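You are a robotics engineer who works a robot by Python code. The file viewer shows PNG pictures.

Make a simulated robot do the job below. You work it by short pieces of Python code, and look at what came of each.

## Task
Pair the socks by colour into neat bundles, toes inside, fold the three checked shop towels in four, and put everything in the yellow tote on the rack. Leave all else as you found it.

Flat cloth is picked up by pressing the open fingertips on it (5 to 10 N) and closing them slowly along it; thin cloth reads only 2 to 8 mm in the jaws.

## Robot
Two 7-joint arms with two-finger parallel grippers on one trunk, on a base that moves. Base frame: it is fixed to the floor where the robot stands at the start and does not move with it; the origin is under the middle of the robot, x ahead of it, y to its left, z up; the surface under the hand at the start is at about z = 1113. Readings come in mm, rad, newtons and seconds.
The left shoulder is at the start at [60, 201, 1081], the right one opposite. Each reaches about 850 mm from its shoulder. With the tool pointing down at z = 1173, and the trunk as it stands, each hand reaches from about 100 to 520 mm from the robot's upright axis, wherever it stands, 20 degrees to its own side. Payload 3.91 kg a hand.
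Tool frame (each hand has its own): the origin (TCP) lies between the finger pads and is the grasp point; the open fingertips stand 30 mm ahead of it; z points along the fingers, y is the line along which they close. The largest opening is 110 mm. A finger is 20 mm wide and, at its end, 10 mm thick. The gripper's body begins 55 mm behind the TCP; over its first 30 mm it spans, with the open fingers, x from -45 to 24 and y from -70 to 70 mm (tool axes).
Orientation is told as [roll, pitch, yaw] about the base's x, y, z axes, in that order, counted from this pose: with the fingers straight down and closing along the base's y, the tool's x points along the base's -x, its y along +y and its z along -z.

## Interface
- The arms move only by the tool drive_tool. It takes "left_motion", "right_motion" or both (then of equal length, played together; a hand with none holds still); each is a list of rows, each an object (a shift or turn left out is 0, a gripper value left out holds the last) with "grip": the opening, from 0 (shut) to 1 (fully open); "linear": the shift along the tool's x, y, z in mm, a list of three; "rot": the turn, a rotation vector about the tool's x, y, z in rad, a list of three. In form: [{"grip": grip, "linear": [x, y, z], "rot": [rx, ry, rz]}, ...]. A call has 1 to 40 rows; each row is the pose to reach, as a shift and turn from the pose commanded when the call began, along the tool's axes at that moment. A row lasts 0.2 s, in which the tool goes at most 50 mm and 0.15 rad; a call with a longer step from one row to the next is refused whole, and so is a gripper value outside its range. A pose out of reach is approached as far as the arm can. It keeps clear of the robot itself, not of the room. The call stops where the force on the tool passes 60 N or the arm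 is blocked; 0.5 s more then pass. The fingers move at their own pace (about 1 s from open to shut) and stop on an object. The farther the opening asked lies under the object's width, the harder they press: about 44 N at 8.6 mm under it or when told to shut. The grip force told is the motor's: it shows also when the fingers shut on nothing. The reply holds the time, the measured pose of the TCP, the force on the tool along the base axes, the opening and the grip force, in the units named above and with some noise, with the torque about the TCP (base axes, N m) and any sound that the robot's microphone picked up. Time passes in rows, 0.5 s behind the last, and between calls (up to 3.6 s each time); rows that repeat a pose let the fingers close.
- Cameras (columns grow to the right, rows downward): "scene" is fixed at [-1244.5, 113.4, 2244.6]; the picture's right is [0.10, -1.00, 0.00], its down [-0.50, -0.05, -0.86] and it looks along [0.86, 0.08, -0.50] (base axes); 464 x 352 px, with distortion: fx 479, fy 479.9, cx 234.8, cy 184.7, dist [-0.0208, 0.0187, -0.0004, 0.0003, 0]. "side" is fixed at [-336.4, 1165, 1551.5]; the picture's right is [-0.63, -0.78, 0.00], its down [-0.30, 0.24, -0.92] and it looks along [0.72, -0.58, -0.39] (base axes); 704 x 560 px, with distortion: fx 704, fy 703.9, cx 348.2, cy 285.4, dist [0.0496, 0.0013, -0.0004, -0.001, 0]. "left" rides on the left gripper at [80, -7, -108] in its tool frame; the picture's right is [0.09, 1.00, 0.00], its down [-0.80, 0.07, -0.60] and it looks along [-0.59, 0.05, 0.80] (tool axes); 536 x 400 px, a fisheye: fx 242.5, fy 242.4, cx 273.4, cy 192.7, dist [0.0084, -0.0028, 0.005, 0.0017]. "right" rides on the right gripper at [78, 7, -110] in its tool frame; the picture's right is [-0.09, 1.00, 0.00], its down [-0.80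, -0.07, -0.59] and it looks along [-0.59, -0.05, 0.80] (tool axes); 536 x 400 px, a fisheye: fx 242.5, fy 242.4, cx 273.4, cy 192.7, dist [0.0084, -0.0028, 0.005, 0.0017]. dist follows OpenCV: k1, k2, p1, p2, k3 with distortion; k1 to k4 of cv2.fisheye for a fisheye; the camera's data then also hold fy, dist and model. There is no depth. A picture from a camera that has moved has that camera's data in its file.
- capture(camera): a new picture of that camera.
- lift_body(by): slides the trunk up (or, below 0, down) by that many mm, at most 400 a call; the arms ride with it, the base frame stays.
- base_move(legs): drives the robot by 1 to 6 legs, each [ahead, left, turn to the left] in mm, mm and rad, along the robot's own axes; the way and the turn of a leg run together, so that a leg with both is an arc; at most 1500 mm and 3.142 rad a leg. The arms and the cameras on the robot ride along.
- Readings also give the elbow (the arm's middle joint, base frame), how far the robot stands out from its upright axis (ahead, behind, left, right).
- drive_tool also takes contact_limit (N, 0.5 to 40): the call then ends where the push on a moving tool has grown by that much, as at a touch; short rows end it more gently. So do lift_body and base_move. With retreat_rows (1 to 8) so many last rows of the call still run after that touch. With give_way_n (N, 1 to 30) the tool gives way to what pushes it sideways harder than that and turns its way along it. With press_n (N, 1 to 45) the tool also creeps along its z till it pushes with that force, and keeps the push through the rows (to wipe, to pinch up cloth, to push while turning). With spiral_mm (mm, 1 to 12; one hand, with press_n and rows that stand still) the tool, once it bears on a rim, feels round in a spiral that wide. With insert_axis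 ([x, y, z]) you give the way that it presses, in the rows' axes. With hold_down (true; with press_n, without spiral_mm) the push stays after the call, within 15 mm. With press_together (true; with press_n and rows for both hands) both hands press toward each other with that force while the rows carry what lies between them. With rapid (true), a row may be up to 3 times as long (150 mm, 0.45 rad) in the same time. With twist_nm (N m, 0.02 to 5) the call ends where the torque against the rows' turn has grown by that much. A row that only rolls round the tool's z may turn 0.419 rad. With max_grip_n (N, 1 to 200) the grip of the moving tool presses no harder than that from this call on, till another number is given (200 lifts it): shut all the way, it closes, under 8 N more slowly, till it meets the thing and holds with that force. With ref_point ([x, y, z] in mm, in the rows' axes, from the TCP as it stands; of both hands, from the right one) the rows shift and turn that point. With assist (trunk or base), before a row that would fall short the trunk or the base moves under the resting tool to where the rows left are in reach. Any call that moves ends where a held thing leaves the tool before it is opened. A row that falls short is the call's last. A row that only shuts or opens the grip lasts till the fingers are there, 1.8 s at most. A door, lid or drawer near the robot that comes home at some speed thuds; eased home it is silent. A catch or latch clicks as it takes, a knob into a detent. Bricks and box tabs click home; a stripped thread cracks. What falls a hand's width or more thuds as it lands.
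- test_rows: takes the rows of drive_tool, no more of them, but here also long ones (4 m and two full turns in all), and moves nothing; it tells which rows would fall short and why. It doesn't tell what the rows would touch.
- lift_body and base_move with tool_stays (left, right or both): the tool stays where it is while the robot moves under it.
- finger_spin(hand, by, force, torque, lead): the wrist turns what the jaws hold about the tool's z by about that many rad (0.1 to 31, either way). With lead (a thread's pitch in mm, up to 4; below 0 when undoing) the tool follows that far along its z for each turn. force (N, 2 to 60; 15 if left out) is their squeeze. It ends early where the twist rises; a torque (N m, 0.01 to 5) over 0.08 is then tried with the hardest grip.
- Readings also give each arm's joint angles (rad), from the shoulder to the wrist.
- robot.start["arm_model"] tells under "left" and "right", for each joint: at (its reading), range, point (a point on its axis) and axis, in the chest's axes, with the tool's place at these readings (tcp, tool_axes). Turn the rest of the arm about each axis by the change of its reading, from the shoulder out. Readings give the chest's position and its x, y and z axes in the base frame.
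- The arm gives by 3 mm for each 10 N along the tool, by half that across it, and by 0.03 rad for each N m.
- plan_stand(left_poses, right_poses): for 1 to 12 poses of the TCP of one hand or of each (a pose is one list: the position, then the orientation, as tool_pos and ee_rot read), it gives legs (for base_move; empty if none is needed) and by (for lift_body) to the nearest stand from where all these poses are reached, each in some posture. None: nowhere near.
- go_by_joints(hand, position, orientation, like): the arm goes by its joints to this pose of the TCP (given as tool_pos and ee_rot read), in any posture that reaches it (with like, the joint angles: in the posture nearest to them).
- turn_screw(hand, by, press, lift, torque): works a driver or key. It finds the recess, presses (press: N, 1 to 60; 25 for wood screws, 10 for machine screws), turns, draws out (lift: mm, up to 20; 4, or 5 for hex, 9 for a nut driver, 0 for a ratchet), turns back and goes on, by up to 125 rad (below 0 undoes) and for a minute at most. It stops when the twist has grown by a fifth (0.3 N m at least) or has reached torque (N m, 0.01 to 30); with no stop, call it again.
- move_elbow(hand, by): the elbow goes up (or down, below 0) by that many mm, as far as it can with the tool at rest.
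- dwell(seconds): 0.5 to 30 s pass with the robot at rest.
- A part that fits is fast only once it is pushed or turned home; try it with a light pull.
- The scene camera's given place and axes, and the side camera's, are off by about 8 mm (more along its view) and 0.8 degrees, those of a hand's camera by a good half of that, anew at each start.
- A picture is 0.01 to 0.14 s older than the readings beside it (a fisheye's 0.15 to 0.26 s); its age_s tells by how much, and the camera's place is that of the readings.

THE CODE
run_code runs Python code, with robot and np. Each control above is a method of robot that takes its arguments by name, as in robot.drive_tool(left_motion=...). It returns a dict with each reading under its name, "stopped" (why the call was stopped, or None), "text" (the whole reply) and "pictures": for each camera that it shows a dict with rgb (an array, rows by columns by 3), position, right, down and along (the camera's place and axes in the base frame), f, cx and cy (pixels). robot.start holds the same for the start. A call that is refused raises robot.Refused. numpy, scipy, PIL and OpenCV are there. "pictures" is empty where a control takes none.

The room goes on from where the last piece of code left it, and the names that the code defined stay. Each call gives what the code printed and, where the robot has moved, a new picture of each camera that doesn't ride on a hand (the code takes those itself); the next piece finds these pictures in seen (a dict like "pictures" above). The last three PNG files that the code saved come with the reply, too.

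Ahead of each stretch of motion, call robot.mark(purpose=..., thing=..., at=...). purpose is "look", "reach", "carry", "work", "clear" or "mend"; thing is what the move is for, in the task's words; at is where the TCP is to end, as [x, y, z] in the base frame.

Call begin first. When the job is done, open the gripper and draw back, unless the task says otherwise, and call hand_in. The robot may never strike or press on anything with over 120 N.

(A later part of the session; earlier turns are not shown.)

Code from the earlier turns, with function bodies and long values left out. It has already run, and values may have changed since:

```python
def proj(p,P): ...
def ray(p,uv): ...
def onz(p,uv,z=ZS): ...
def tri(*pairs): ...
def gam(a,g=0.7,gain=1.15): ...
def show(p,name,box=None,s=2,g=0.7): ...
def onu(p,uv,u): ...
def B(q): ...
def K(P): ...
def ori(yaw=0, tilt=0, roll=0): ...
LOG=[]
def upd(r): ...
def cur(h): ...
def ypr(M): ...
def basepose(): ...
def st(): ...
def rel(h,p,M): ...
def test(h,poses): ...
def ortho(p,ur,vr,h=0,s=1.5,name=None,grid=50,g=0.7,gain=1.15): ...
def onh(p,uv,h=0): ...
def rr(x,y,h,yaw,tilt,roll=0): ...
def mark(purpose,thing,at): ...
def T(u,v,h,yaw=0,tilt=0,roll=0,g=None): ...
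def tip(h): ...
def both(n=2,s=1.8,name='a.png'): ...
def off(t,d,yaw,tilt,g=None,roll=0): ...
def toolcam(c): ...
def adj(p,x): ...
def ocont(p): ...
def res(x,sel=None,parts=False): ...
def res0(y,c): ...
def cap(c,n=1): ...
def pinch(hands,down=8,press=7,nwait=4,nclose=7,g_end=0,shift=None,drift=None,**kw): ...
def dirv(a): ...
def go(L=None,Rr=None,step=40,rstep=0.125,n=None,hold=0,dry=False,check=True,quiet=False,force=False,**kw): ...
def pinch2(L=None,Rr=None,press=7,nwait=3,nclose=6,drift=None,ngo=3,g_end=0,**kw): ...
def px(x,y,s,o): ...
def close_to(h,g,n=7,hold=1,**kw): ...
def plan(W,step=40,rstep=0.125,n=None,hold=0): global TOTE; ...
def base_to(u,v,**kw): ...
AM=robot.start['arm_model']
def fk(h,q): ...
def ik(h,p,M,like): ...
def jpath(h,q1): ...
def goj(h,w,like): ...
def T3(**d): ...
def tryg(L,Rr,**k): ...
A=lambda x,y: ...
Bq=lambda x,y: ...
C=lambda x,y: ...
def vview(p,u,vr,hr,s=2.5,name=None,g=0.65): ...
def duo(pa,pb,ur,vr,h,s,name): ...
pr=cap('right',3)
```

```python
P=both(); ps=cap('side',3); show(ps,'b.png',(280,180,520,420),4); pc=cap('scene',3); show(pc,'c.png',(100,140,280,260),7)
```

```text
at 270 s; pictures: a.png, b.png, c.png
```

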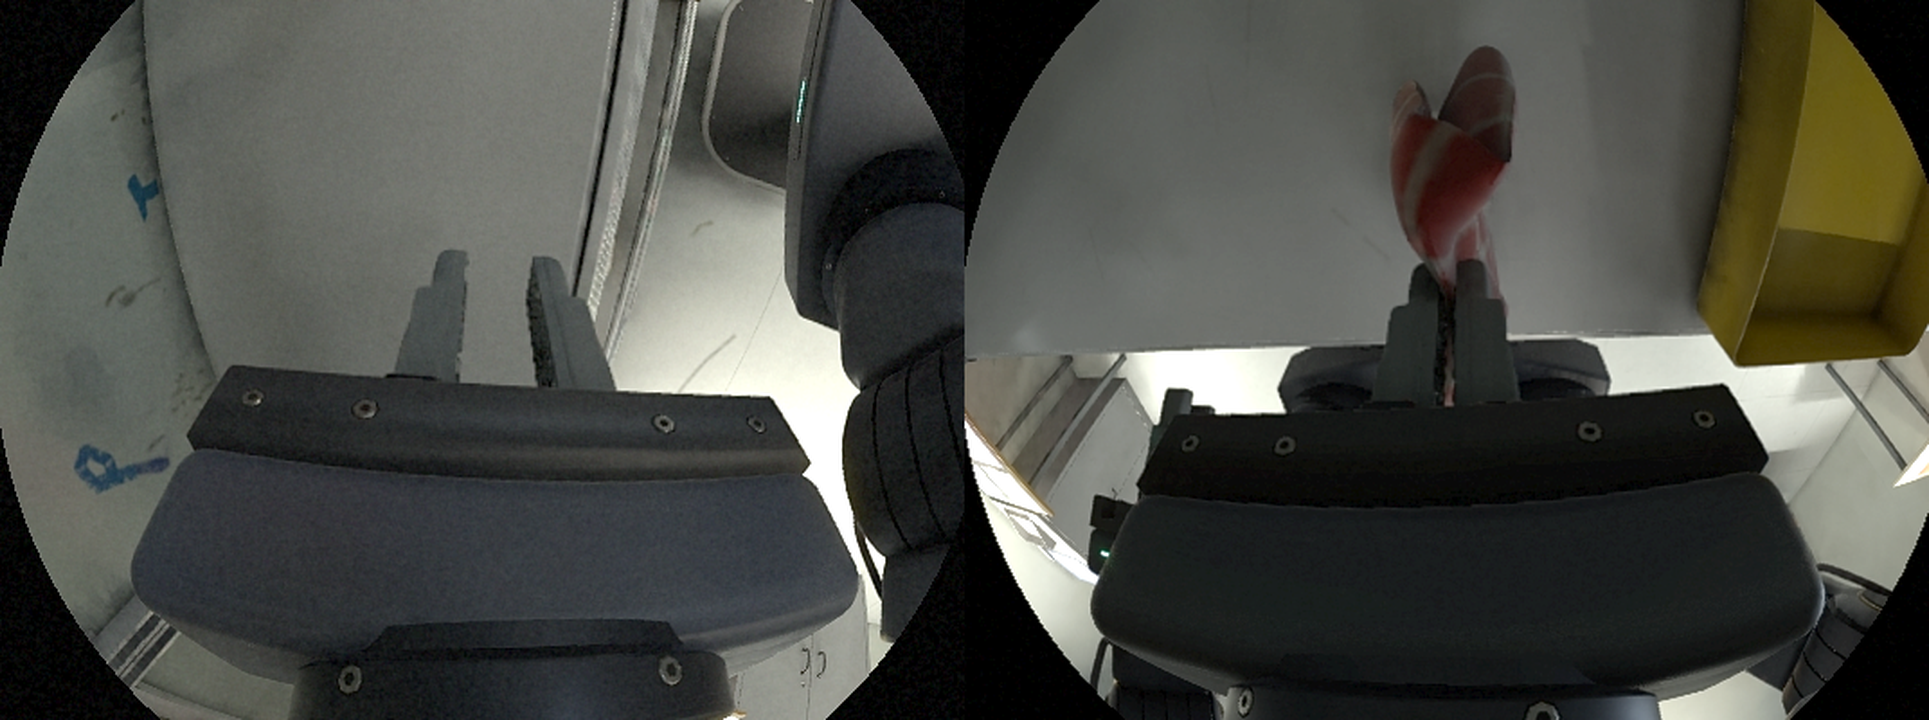

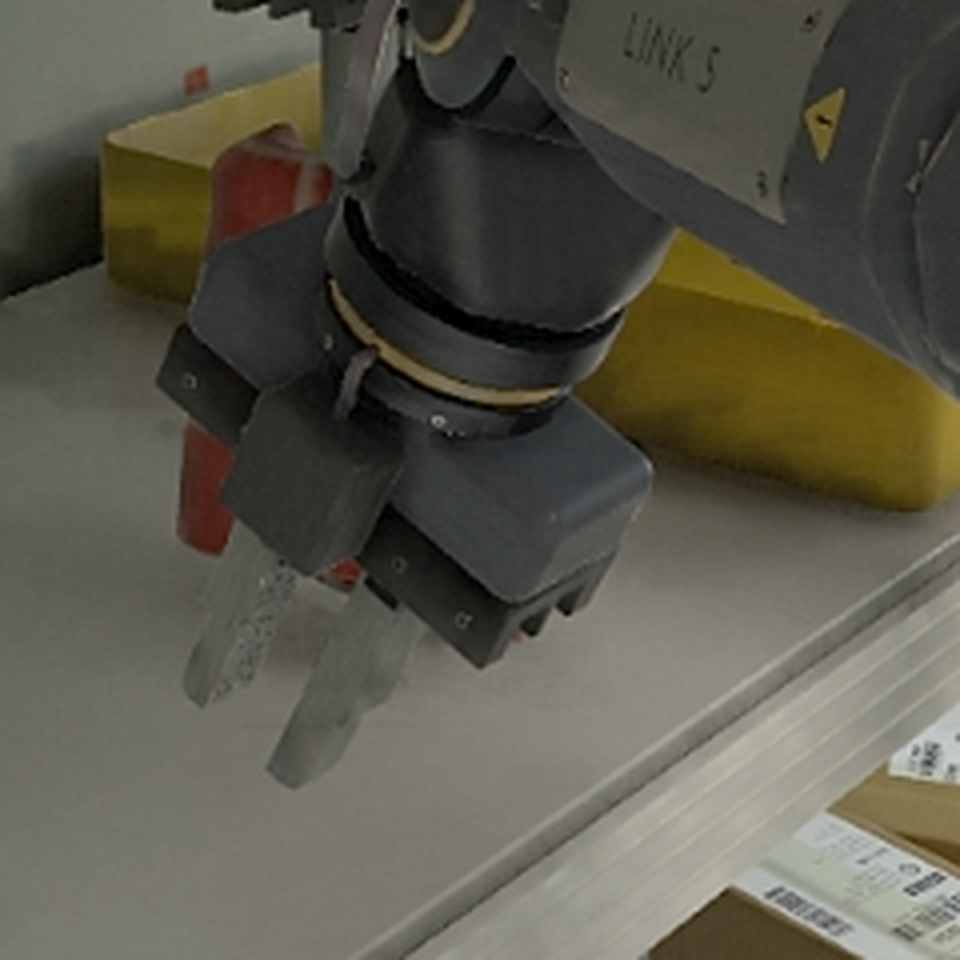

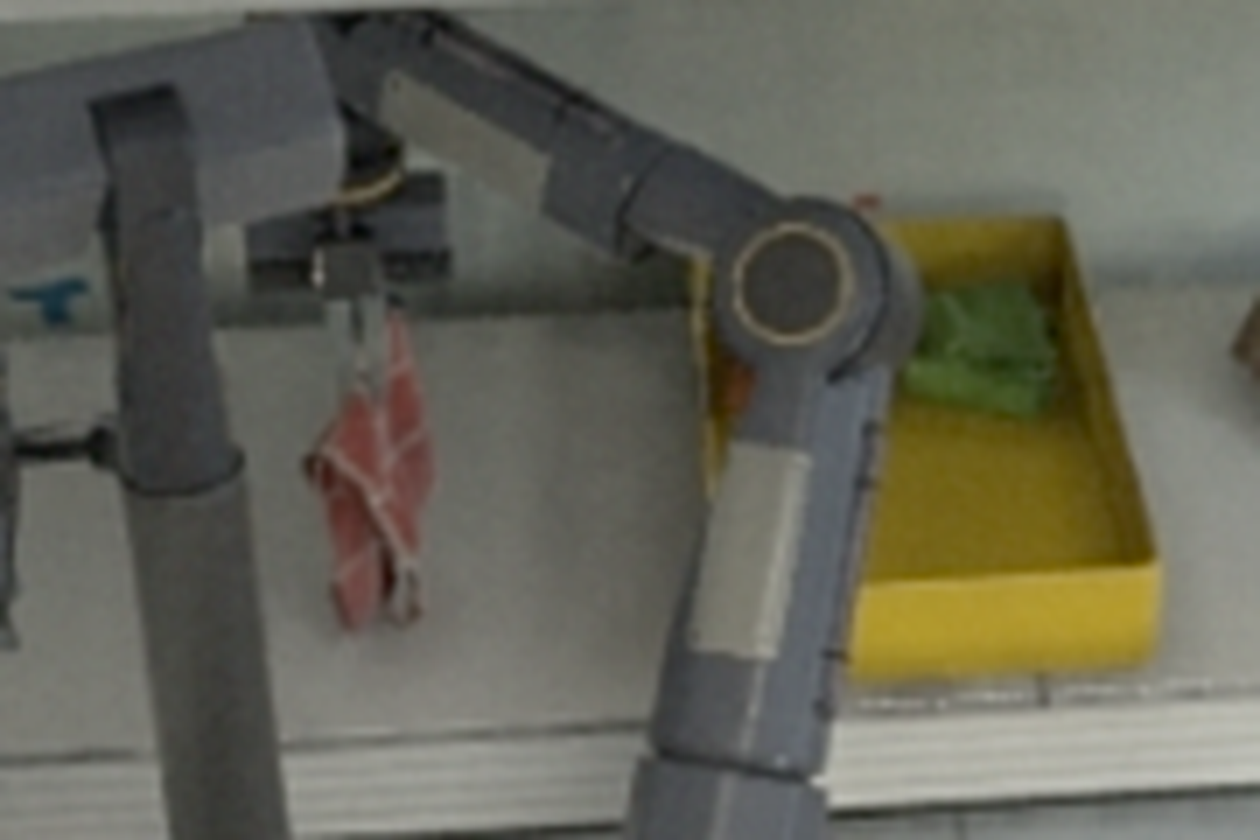

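```python
Rw=[T(458,430,140,180,0,0),T(466,330,128,180,0,-4),T(468,255,110,180,0,-10),T(468,205,82,180,0,-15),T(468,168,48,180,0,-18),T(468,152,24,180,0,-18)]
print(tryg(None,Rw))
mark('carry','red checked towel',(468,143,52))
r=go(None,Rw,step=24,dry=True)
```

```text
OK
21 rows: every row is in reach
at 270 s; pictures: scene, side
```

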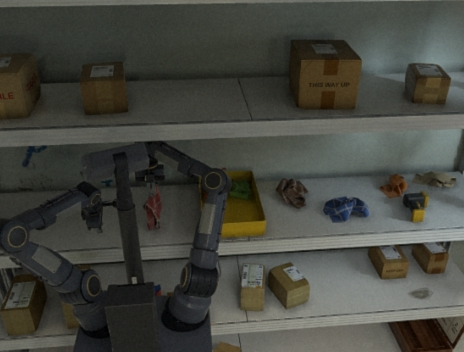

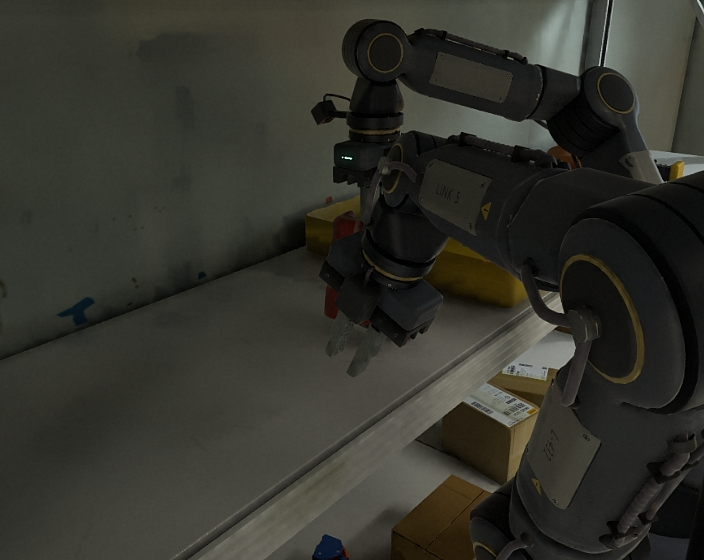

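```python
r=go(None,Rw[:4]+[T(468,178,56,180,0,-17)],step=24)
P=both(); pc=cap('scene',3); show(pc,'c.png',(160,140,300,260),7)
```

```text
left tcp [322.1 713.7 107.7] ytr [ 90.1   0.2 -25. ] gap 21.8 gf 0.0 F [-0.  -0.2 -0.1] elbow [-18. 896. 319.] q [-0.34 -0.3   0.27  2.14 -0.49  1.14  2.27]
right tcp [466.4 167.1  83.9] ytr [179.8  -0.3 -17. ] gap 3.4 gf 44.1 F [-0.9 -0.6  2. ] elbow [159.  86. 218.] q [ 1.13  0.64  1.43  1.26 -0.7   1.74 -3.01]
base [ 1.33970e+01  5.52783e+02 -2.00000e-03] t 274.4 trunk [-583.0, 7.0] stopped None
at 274 s; pictures: scene, side, a.png, c.png
```

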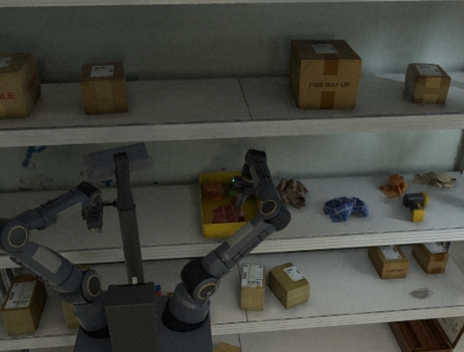

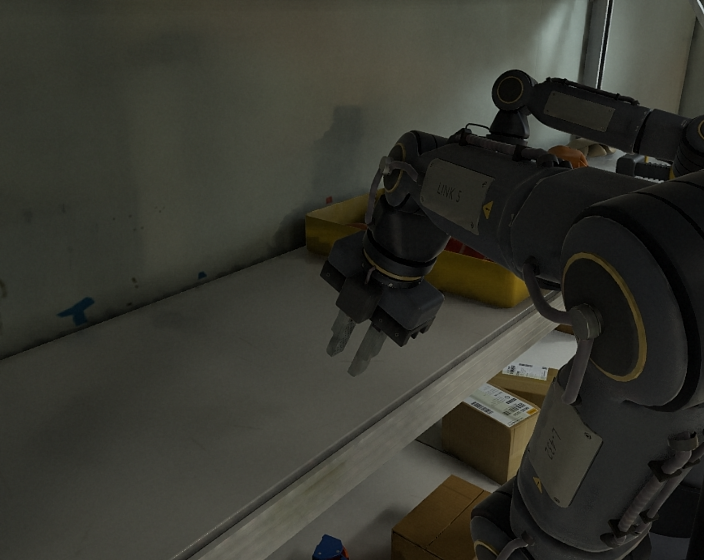

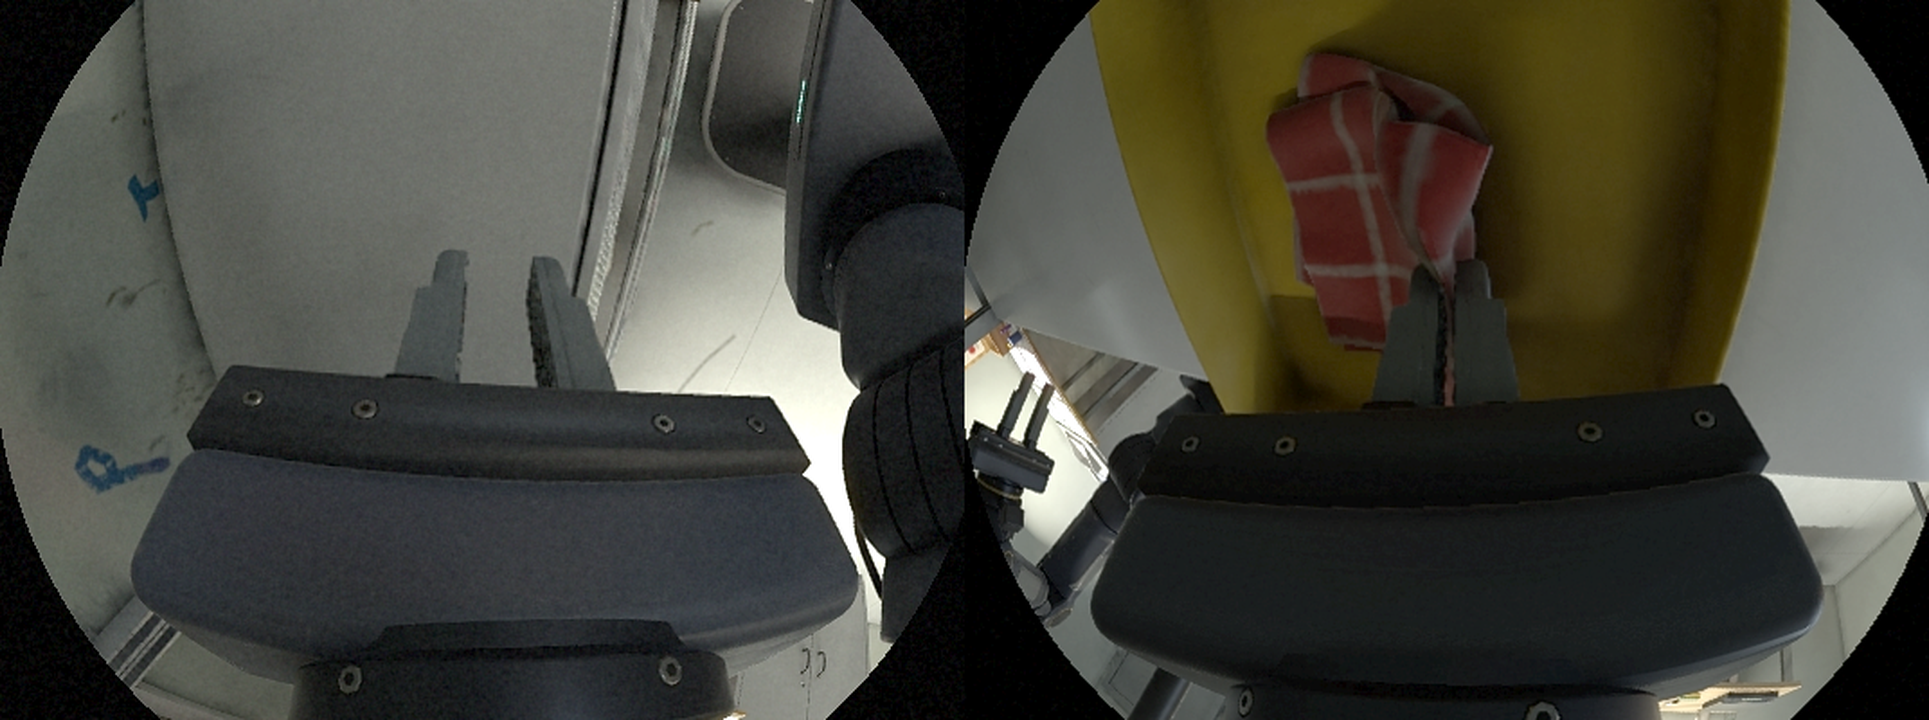

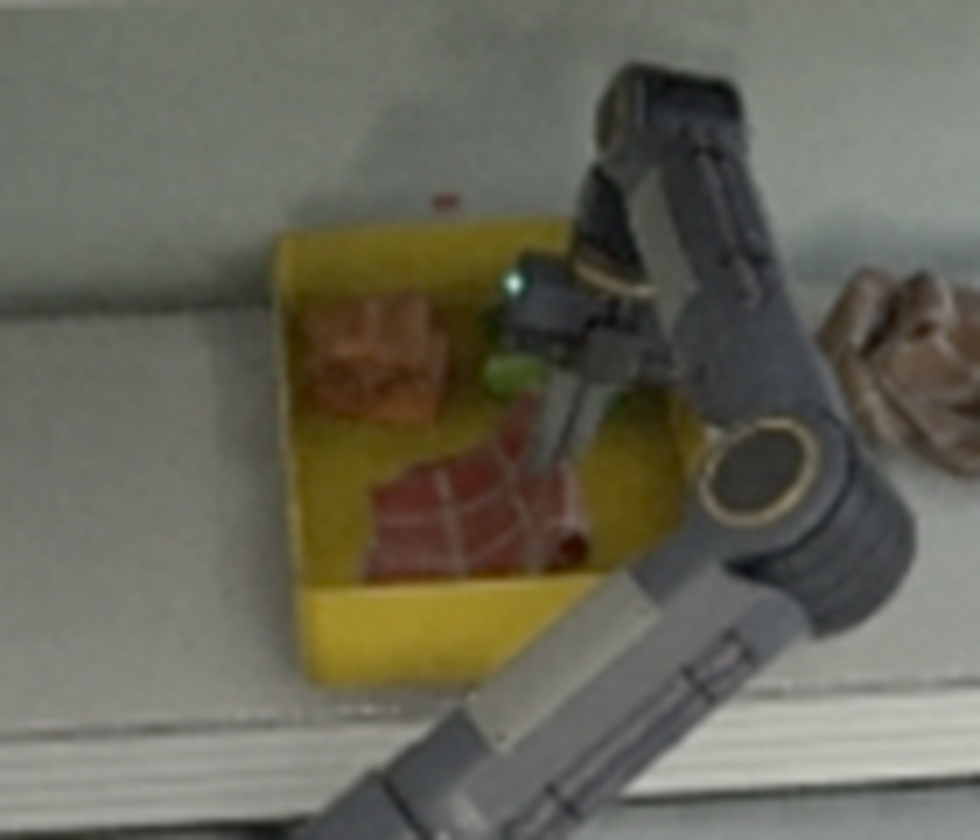

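```python
r=go(None,[T(468,162,38,180,0,-18),T(468,153,22,180,0,-18)],n=4,quiet=True)
mark('clear','red checked towel',(468,125,130))
Rw=[T(468,151,24,180,0,-18,g=14),T(468,143,28,180,0,-17,g=30),T(468,133,48,180,0,-14,g=36),T(466,135,100,178,0,-6,g=36)]
print(tryg(None,Rw,n=10))
r=go(None,Rw,n=10)
P=both(); pc=cap('scene',3); show(pc,'c.png',(160,140,300,260),7)
```

```text
OK
left tcp [322.  713.7 107.8] ytr [ 90.1   0.2 -25. ] gap 21.8 gf 0.1 F [ 0.2 -0.1 -0.4] elbow [-18. 896. 319.] q [-0.34 -0.3   0.27  2.14 -0.49  1.14  2.27]
right tcp [465.2 131.8 131.1] ytr [178.   -0.3  -6. ] gap 36.1 gf 0.1 F [-0.7 -0.9  2.1] elbow [177.  88. 212.] q [ 1.06  0.67  1.58  1.12 -0.99  1.96 -2.98]
base [ 1.33970e+01  5.52783e+02 -2.00000e-03] t 278.2 trunk [-583.0, 7.0] stopped None
at 278 s; pictures: scene, side, a.png, c.png
```

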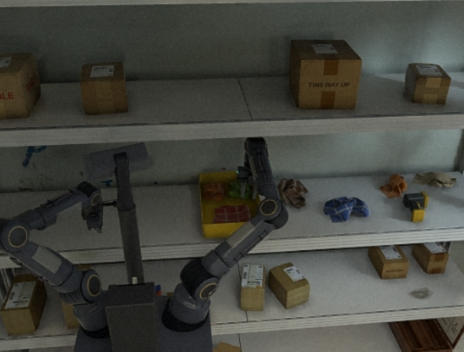

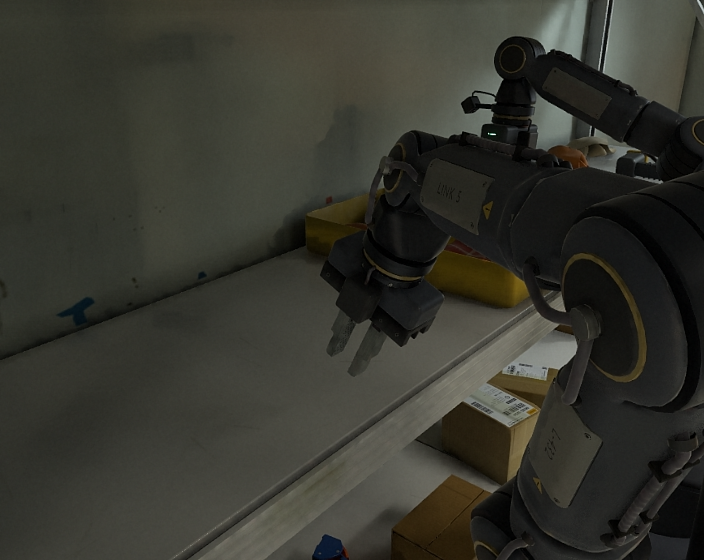

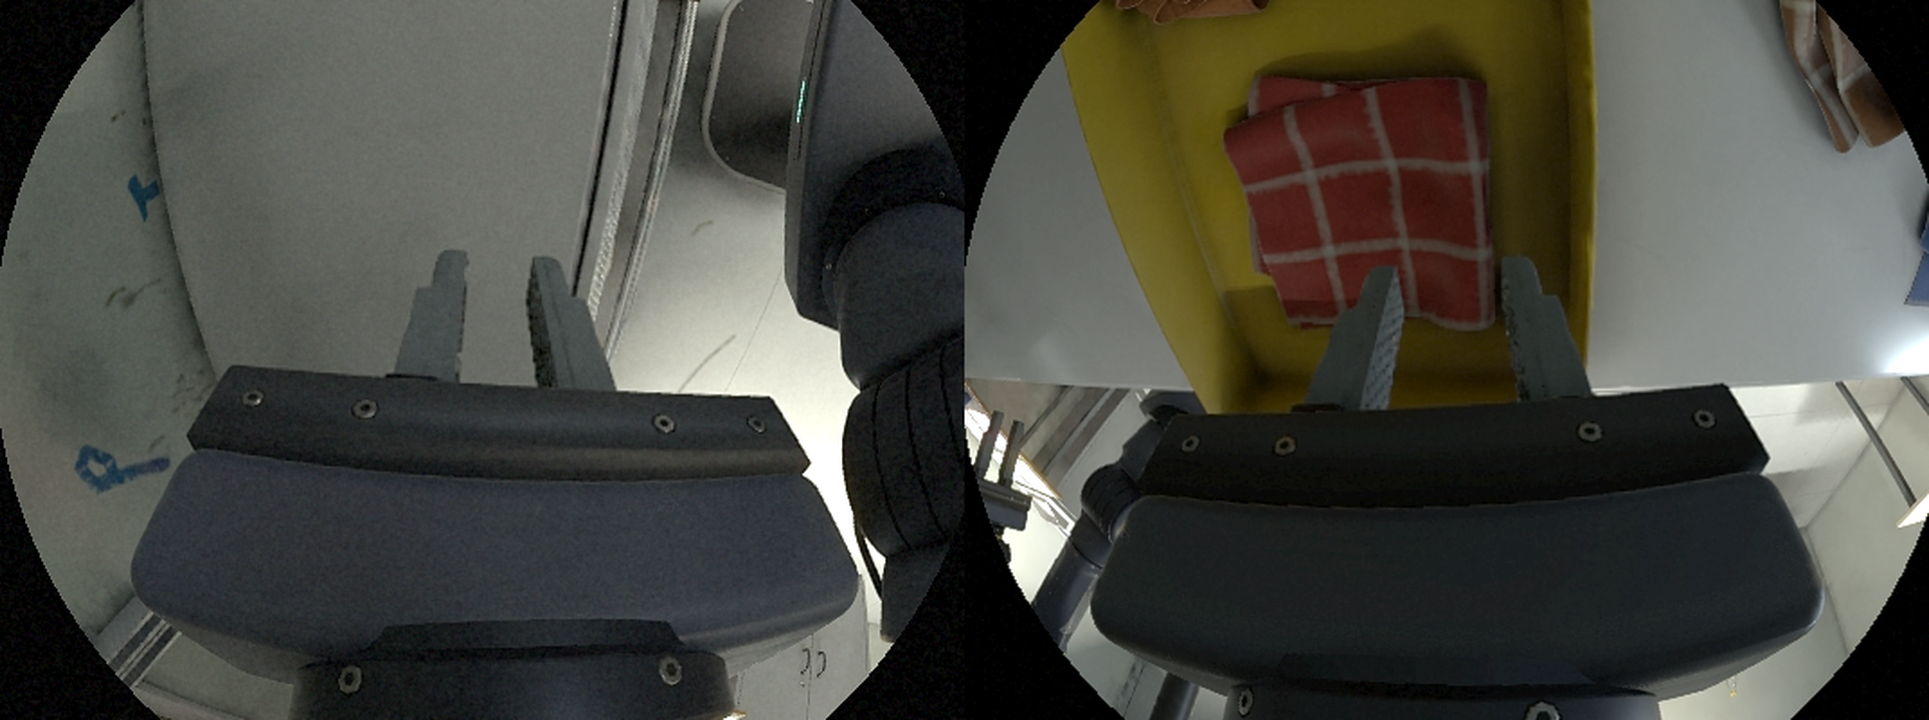

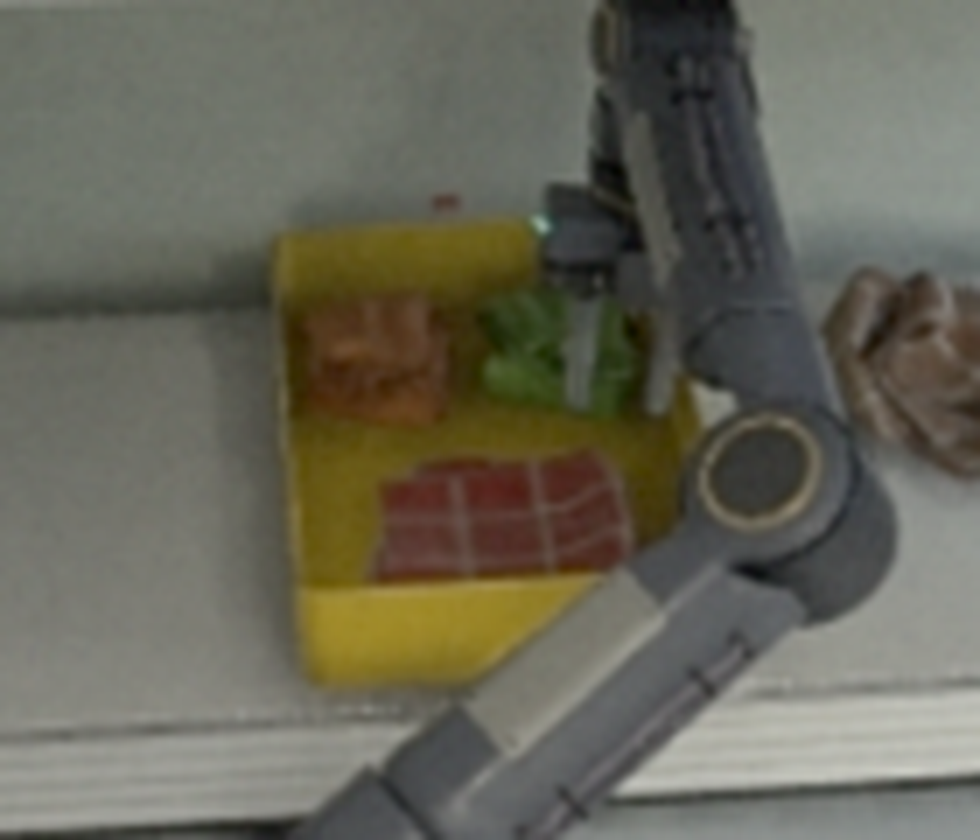

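```python
pr=cap('right',3); pc=cap('scene',6)
ortho(pr,(320,620),(50,350),h=14,s=3.5,name='a.png')
show(pc,'b.png',(262,165,382,235),12,g=0.75)
ortho(pc,(330,800),(-460,80),h=15,s=2.2,name='c.png')
```

```text
at 278 s; pictures: a.png, b.png, c.png
```

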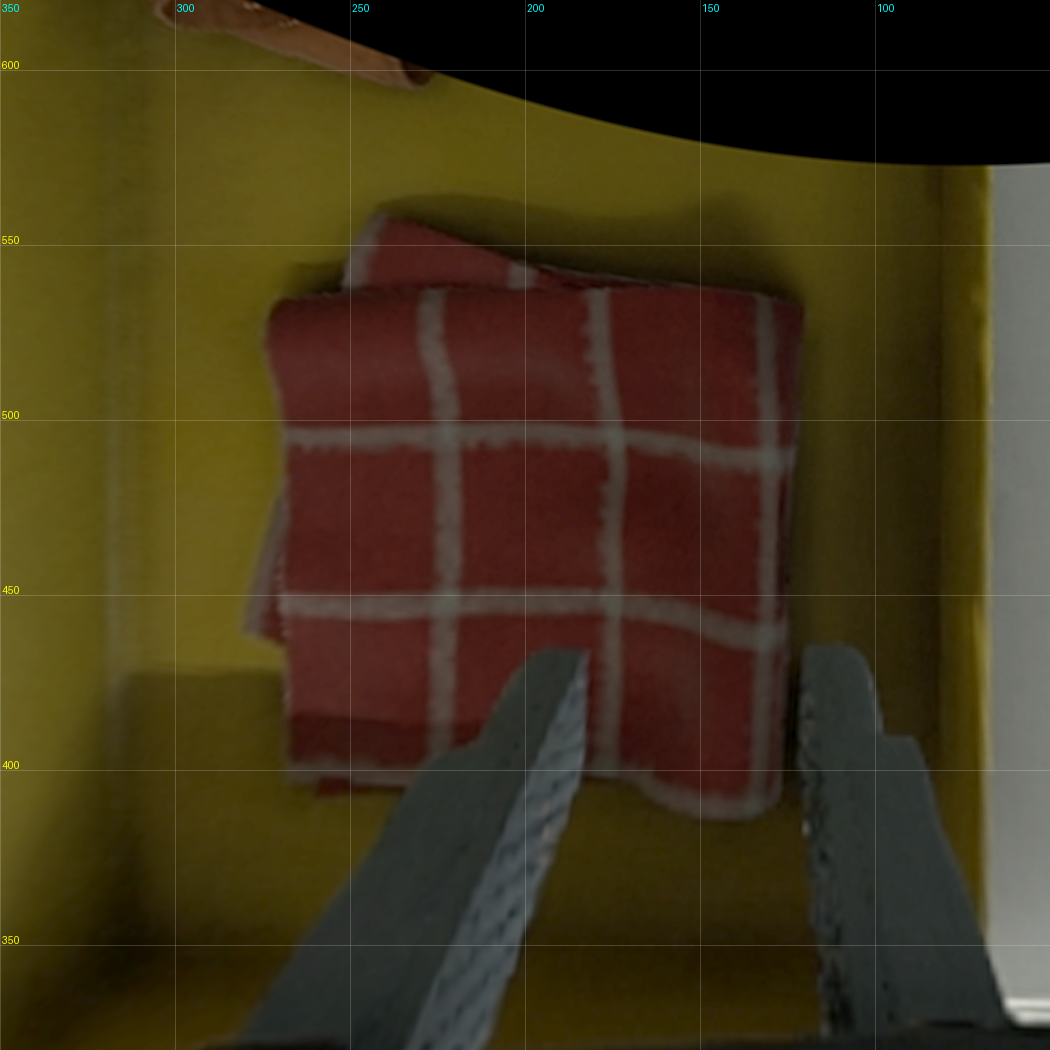

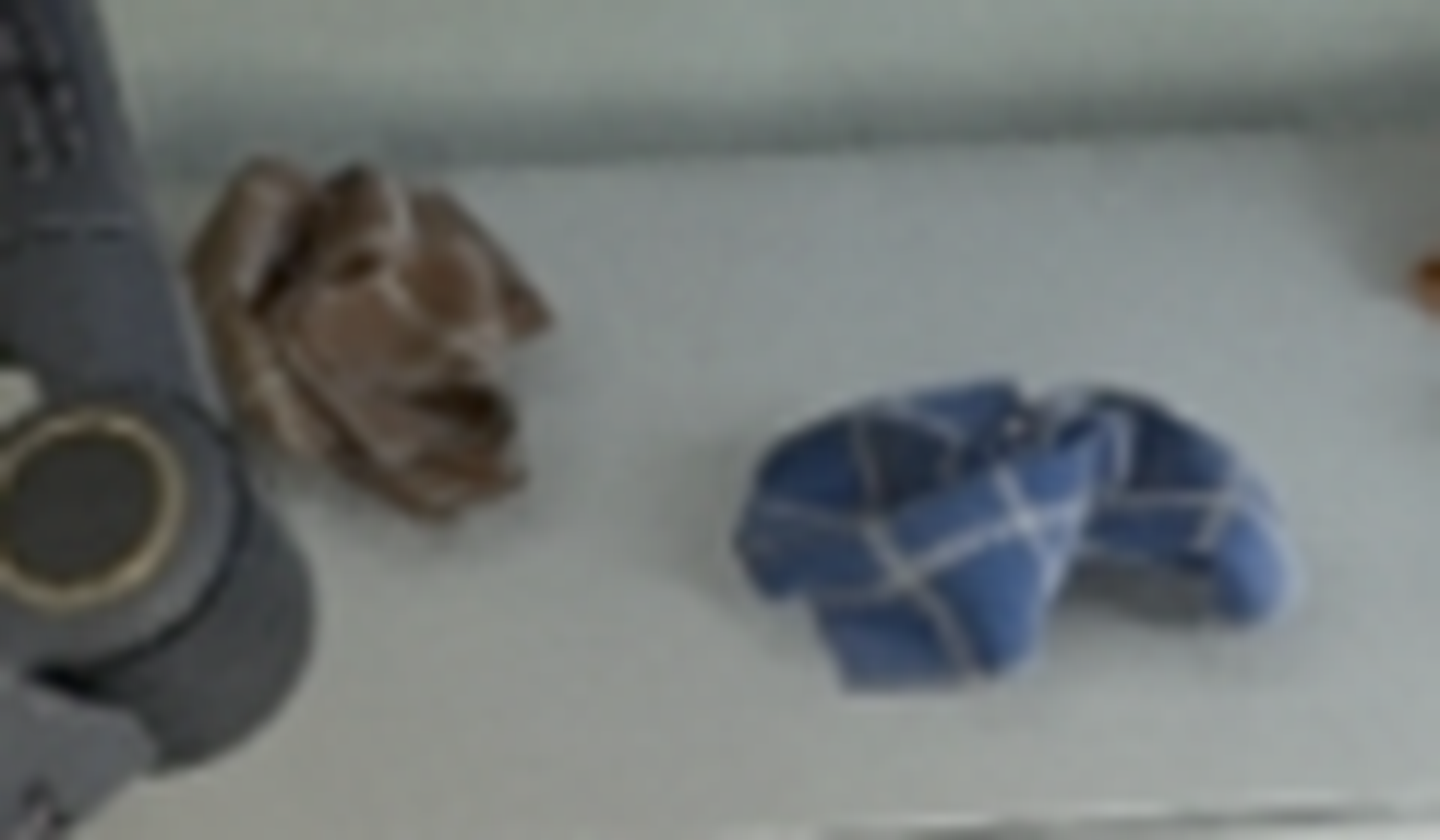

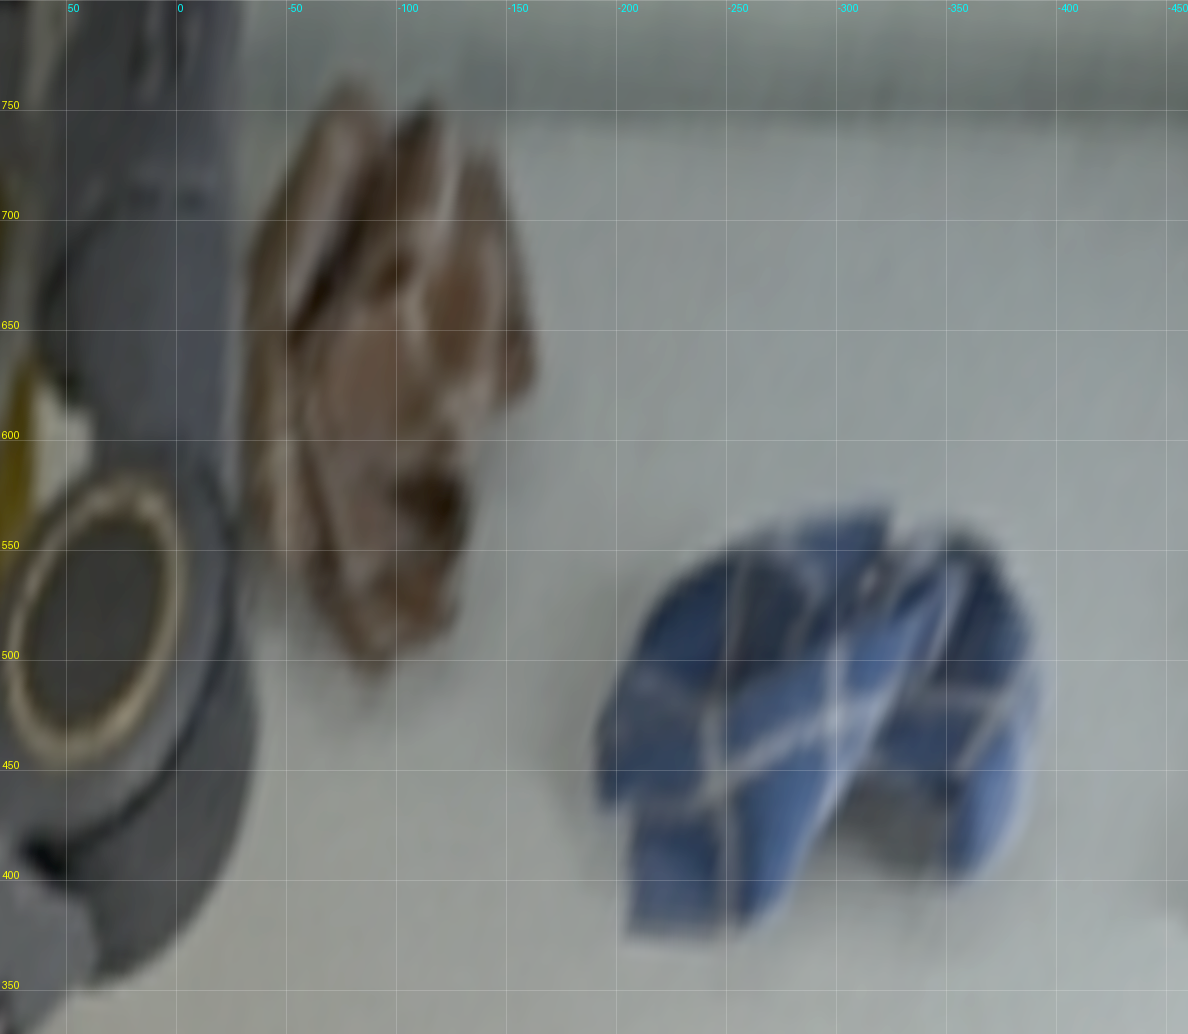

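```python
pr=cap('right',6)
show(pr,'a.png',(130,20,310,195),8,g=0.55)
ortho(pr,(360,590),(100,320),h=6,s=5,name='b.png',g=0.5)
print(K(pr['position']))
```

```text
[538.838076   109.3125647  240.28181259]
at 278 s; pictures: a.png, b.png
```

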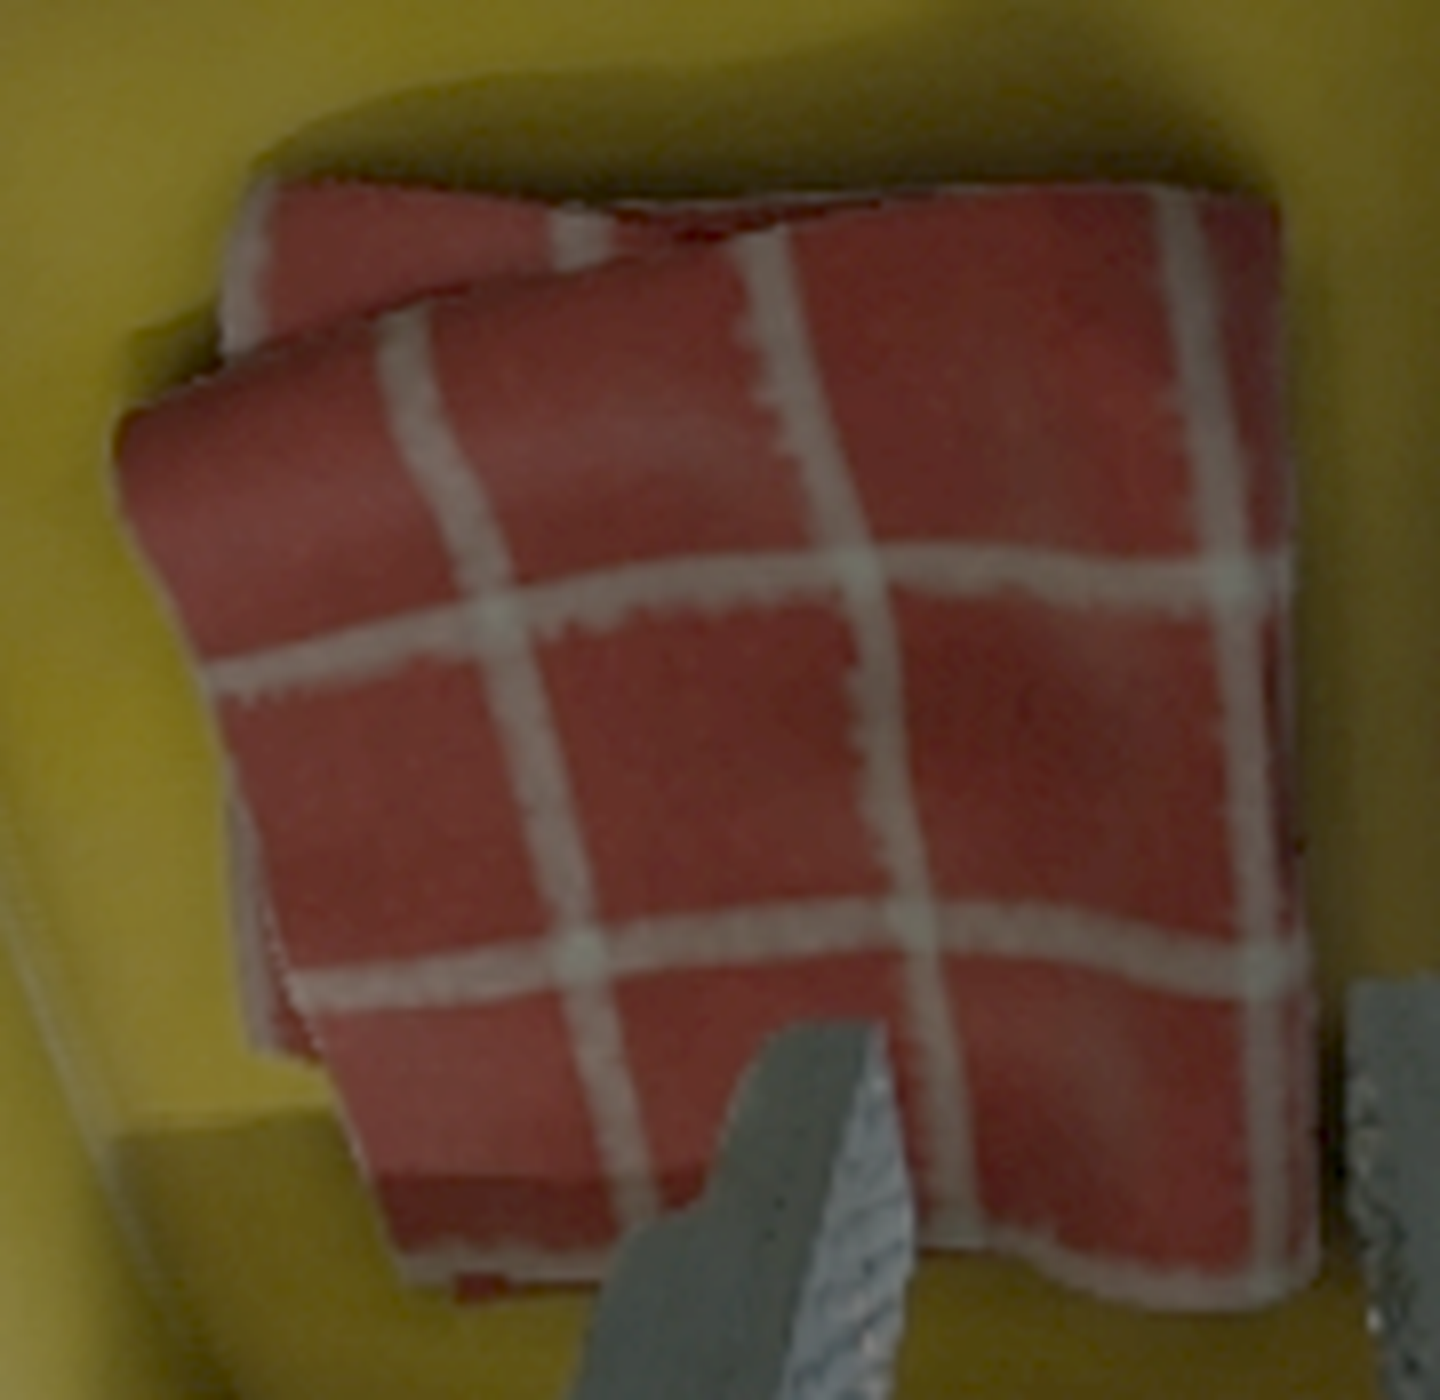

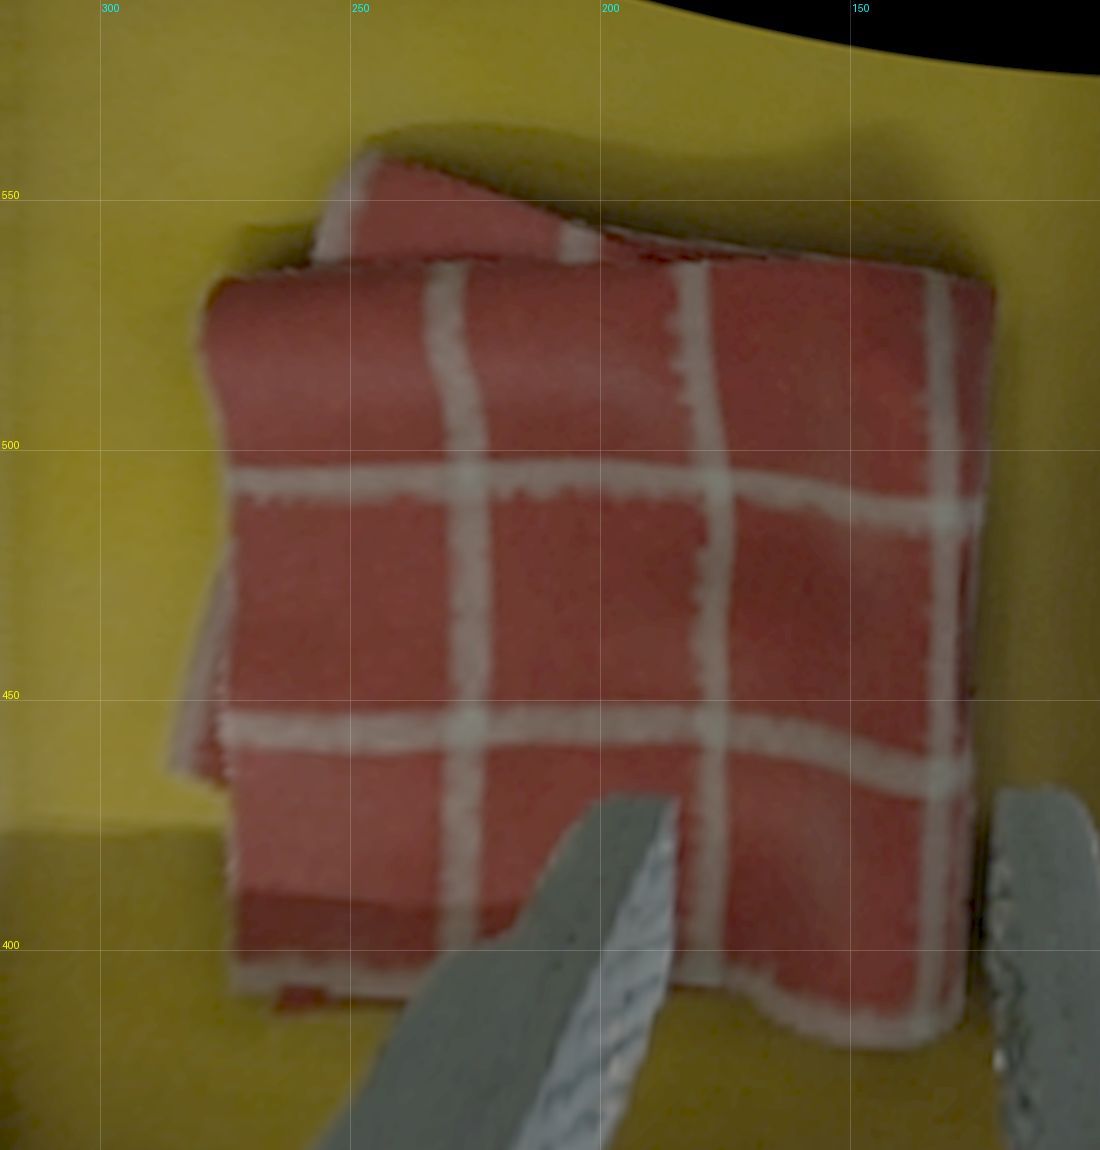

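```python
mark('mend','red checked towel',(466,135,130))
r=base_to(12,215,tool_stays='right'); st()
for h in('left','right'): print(h,np.round(np.array(AM[h]['range']),2).tolist())
P=both()
```

```text
base [ 1.43940e+01  2.15442e+02 -4.00000e-03] None
left tcp [320.8 375.8 107.7] ytr [ 89.9   0.2 -25. ] gap 21.8 gf 0.0 F [-0.2 -0.1 -0.4] elbow [-19. 557. 318.] q [-0.34 -0.3   0.27  2.14 -0.49  1.15  2.27]
right tcp [465.  131.7 131.2] ytr [177.8  -0.3  -5.9] gap 36.1 gf 0.0 F [-0.7 -0.8  2.3] elbow [ 292. -132.  238.] q [ 0.28  0.74  1.37  1.35 -0.87  1.8  -2.13]
base [ 1.43940e+01  2.15442e+02 -4.00000e-03] t 285.4 trunk [-583.0, 7.0] stopped None
left [[-2.25, 2.25], [-1.47, 2.06], [-2.57, 2.57], [0.03, 2.65], [-2.86, 2.86], [-2.01, 2.01], [-3.0, 3.0]]
right [[-2.25, 2.25], [-1.47, 2.06], [-2.57, 2.57], [0.03, 2.65], [-2.86, 2.86], [-2.01, 2.01], [-3.0, 3.0]]
at 285 s; pictures: scene, side, a.png
```

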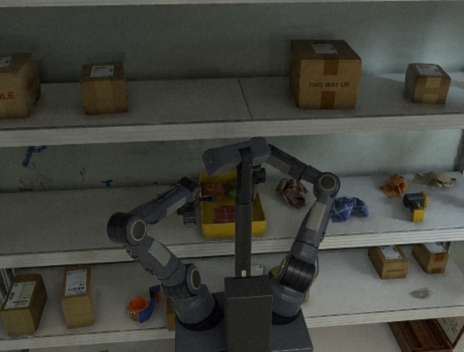

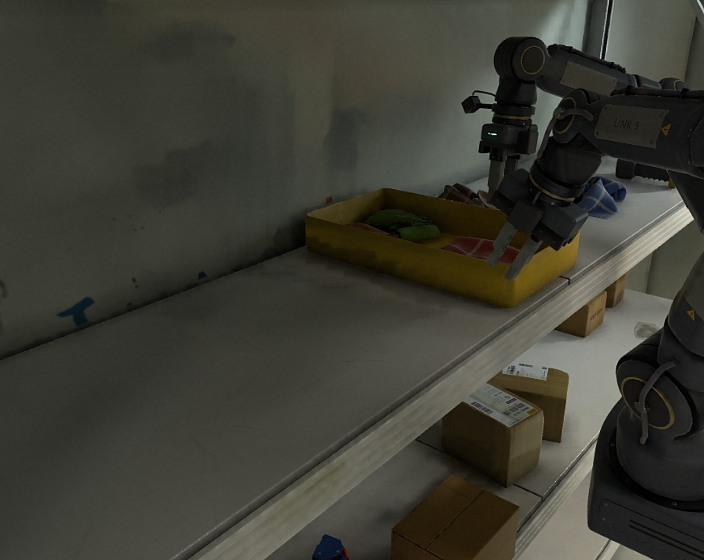

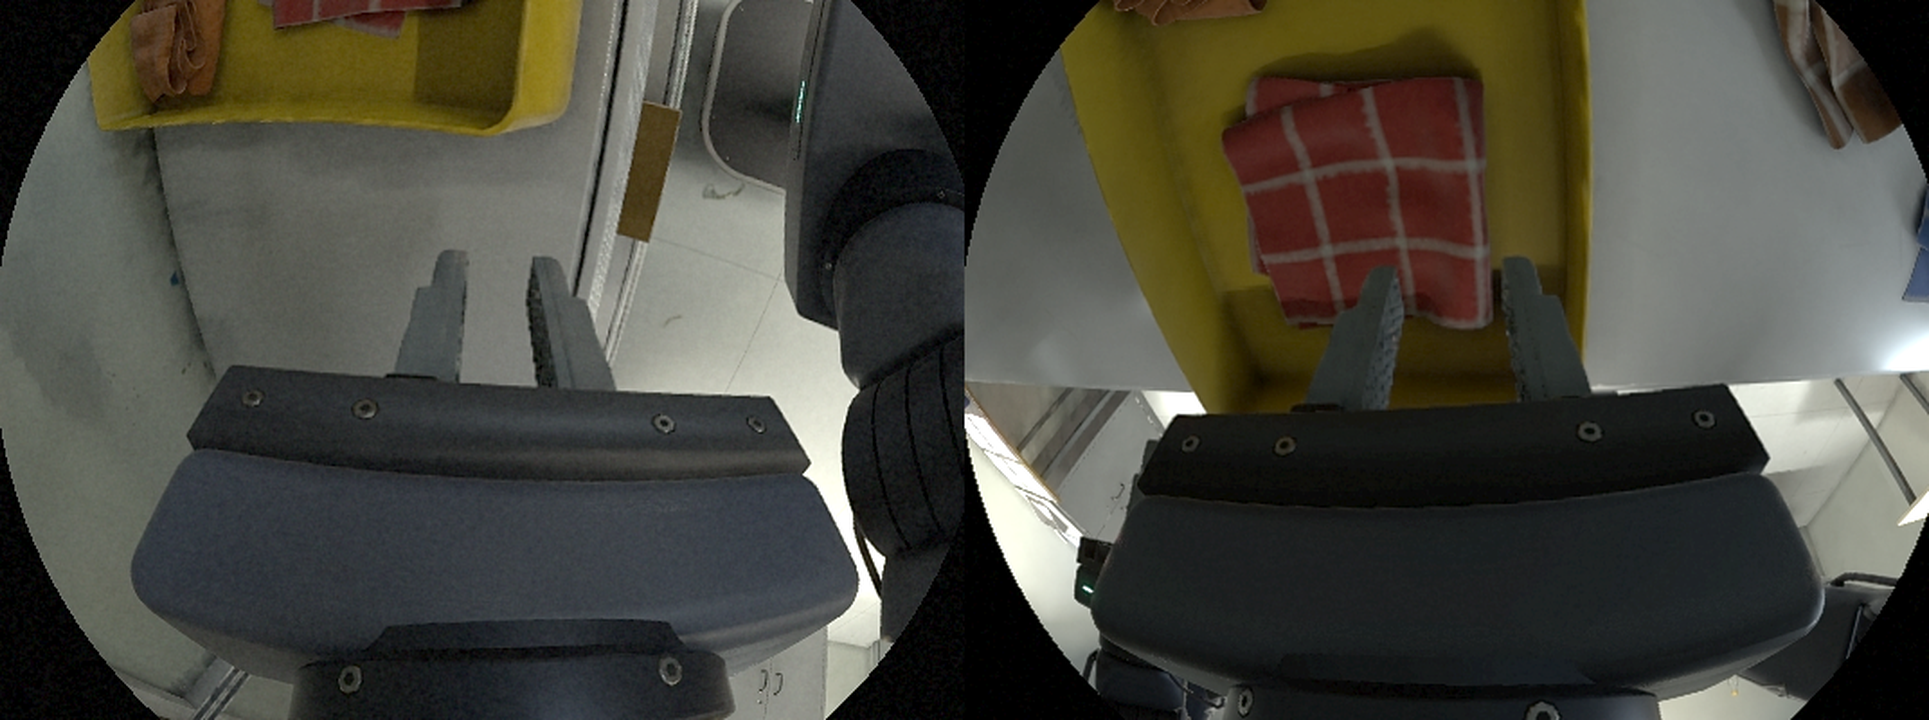

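```python
Lw=[T(362,335,100,90,0,-15,g=10),T(390,280,85,90,0,-4,g=0),T(396,264,36,90,0,0,g=0)]
Rw=[T(515,185,95,180,0,-3,g=15),T(553,232,72,180,0,0,g=0),T(562,241,36,180,0,0,g=0)]
print(tryg(Lw,Rw))
mark('mend','red checked towel',(396,264,39))
r=go(Lw,Rw,step=28)
P=both()
duo(P['left'],P['right'],(350,610),(100,330),9,4,'b.png')
```

```text
OK
left tcp [396.3 264.5  66. ] ytr [90.1 -0.   0. ] gap 0.0 gf 33.3 F [-0.1 -0.6 -0.1] elbow [182. 485. 338.] q [-0.37  0.35  0.31  1.7  -0.39  1.35  2.38]
right tcp [562.2 239.8  65.7] ytr [-1.799e+02  1.000e-01 -1.000e-01] gap 0.0 gf 34.6 F [-0.9 -0.8  2.3] elbow [358.  10. 206.] q [-0.21  1.04  0.95  0.86 -1.01  1.78 -2.29]
base [ 1.43170e+01  2.15561e+02 -4.00000e-03] t 288.5 trunk [-583.0, 7.0] stopped None
at 289 s; pictures: scene, side, a.png, b.png
```

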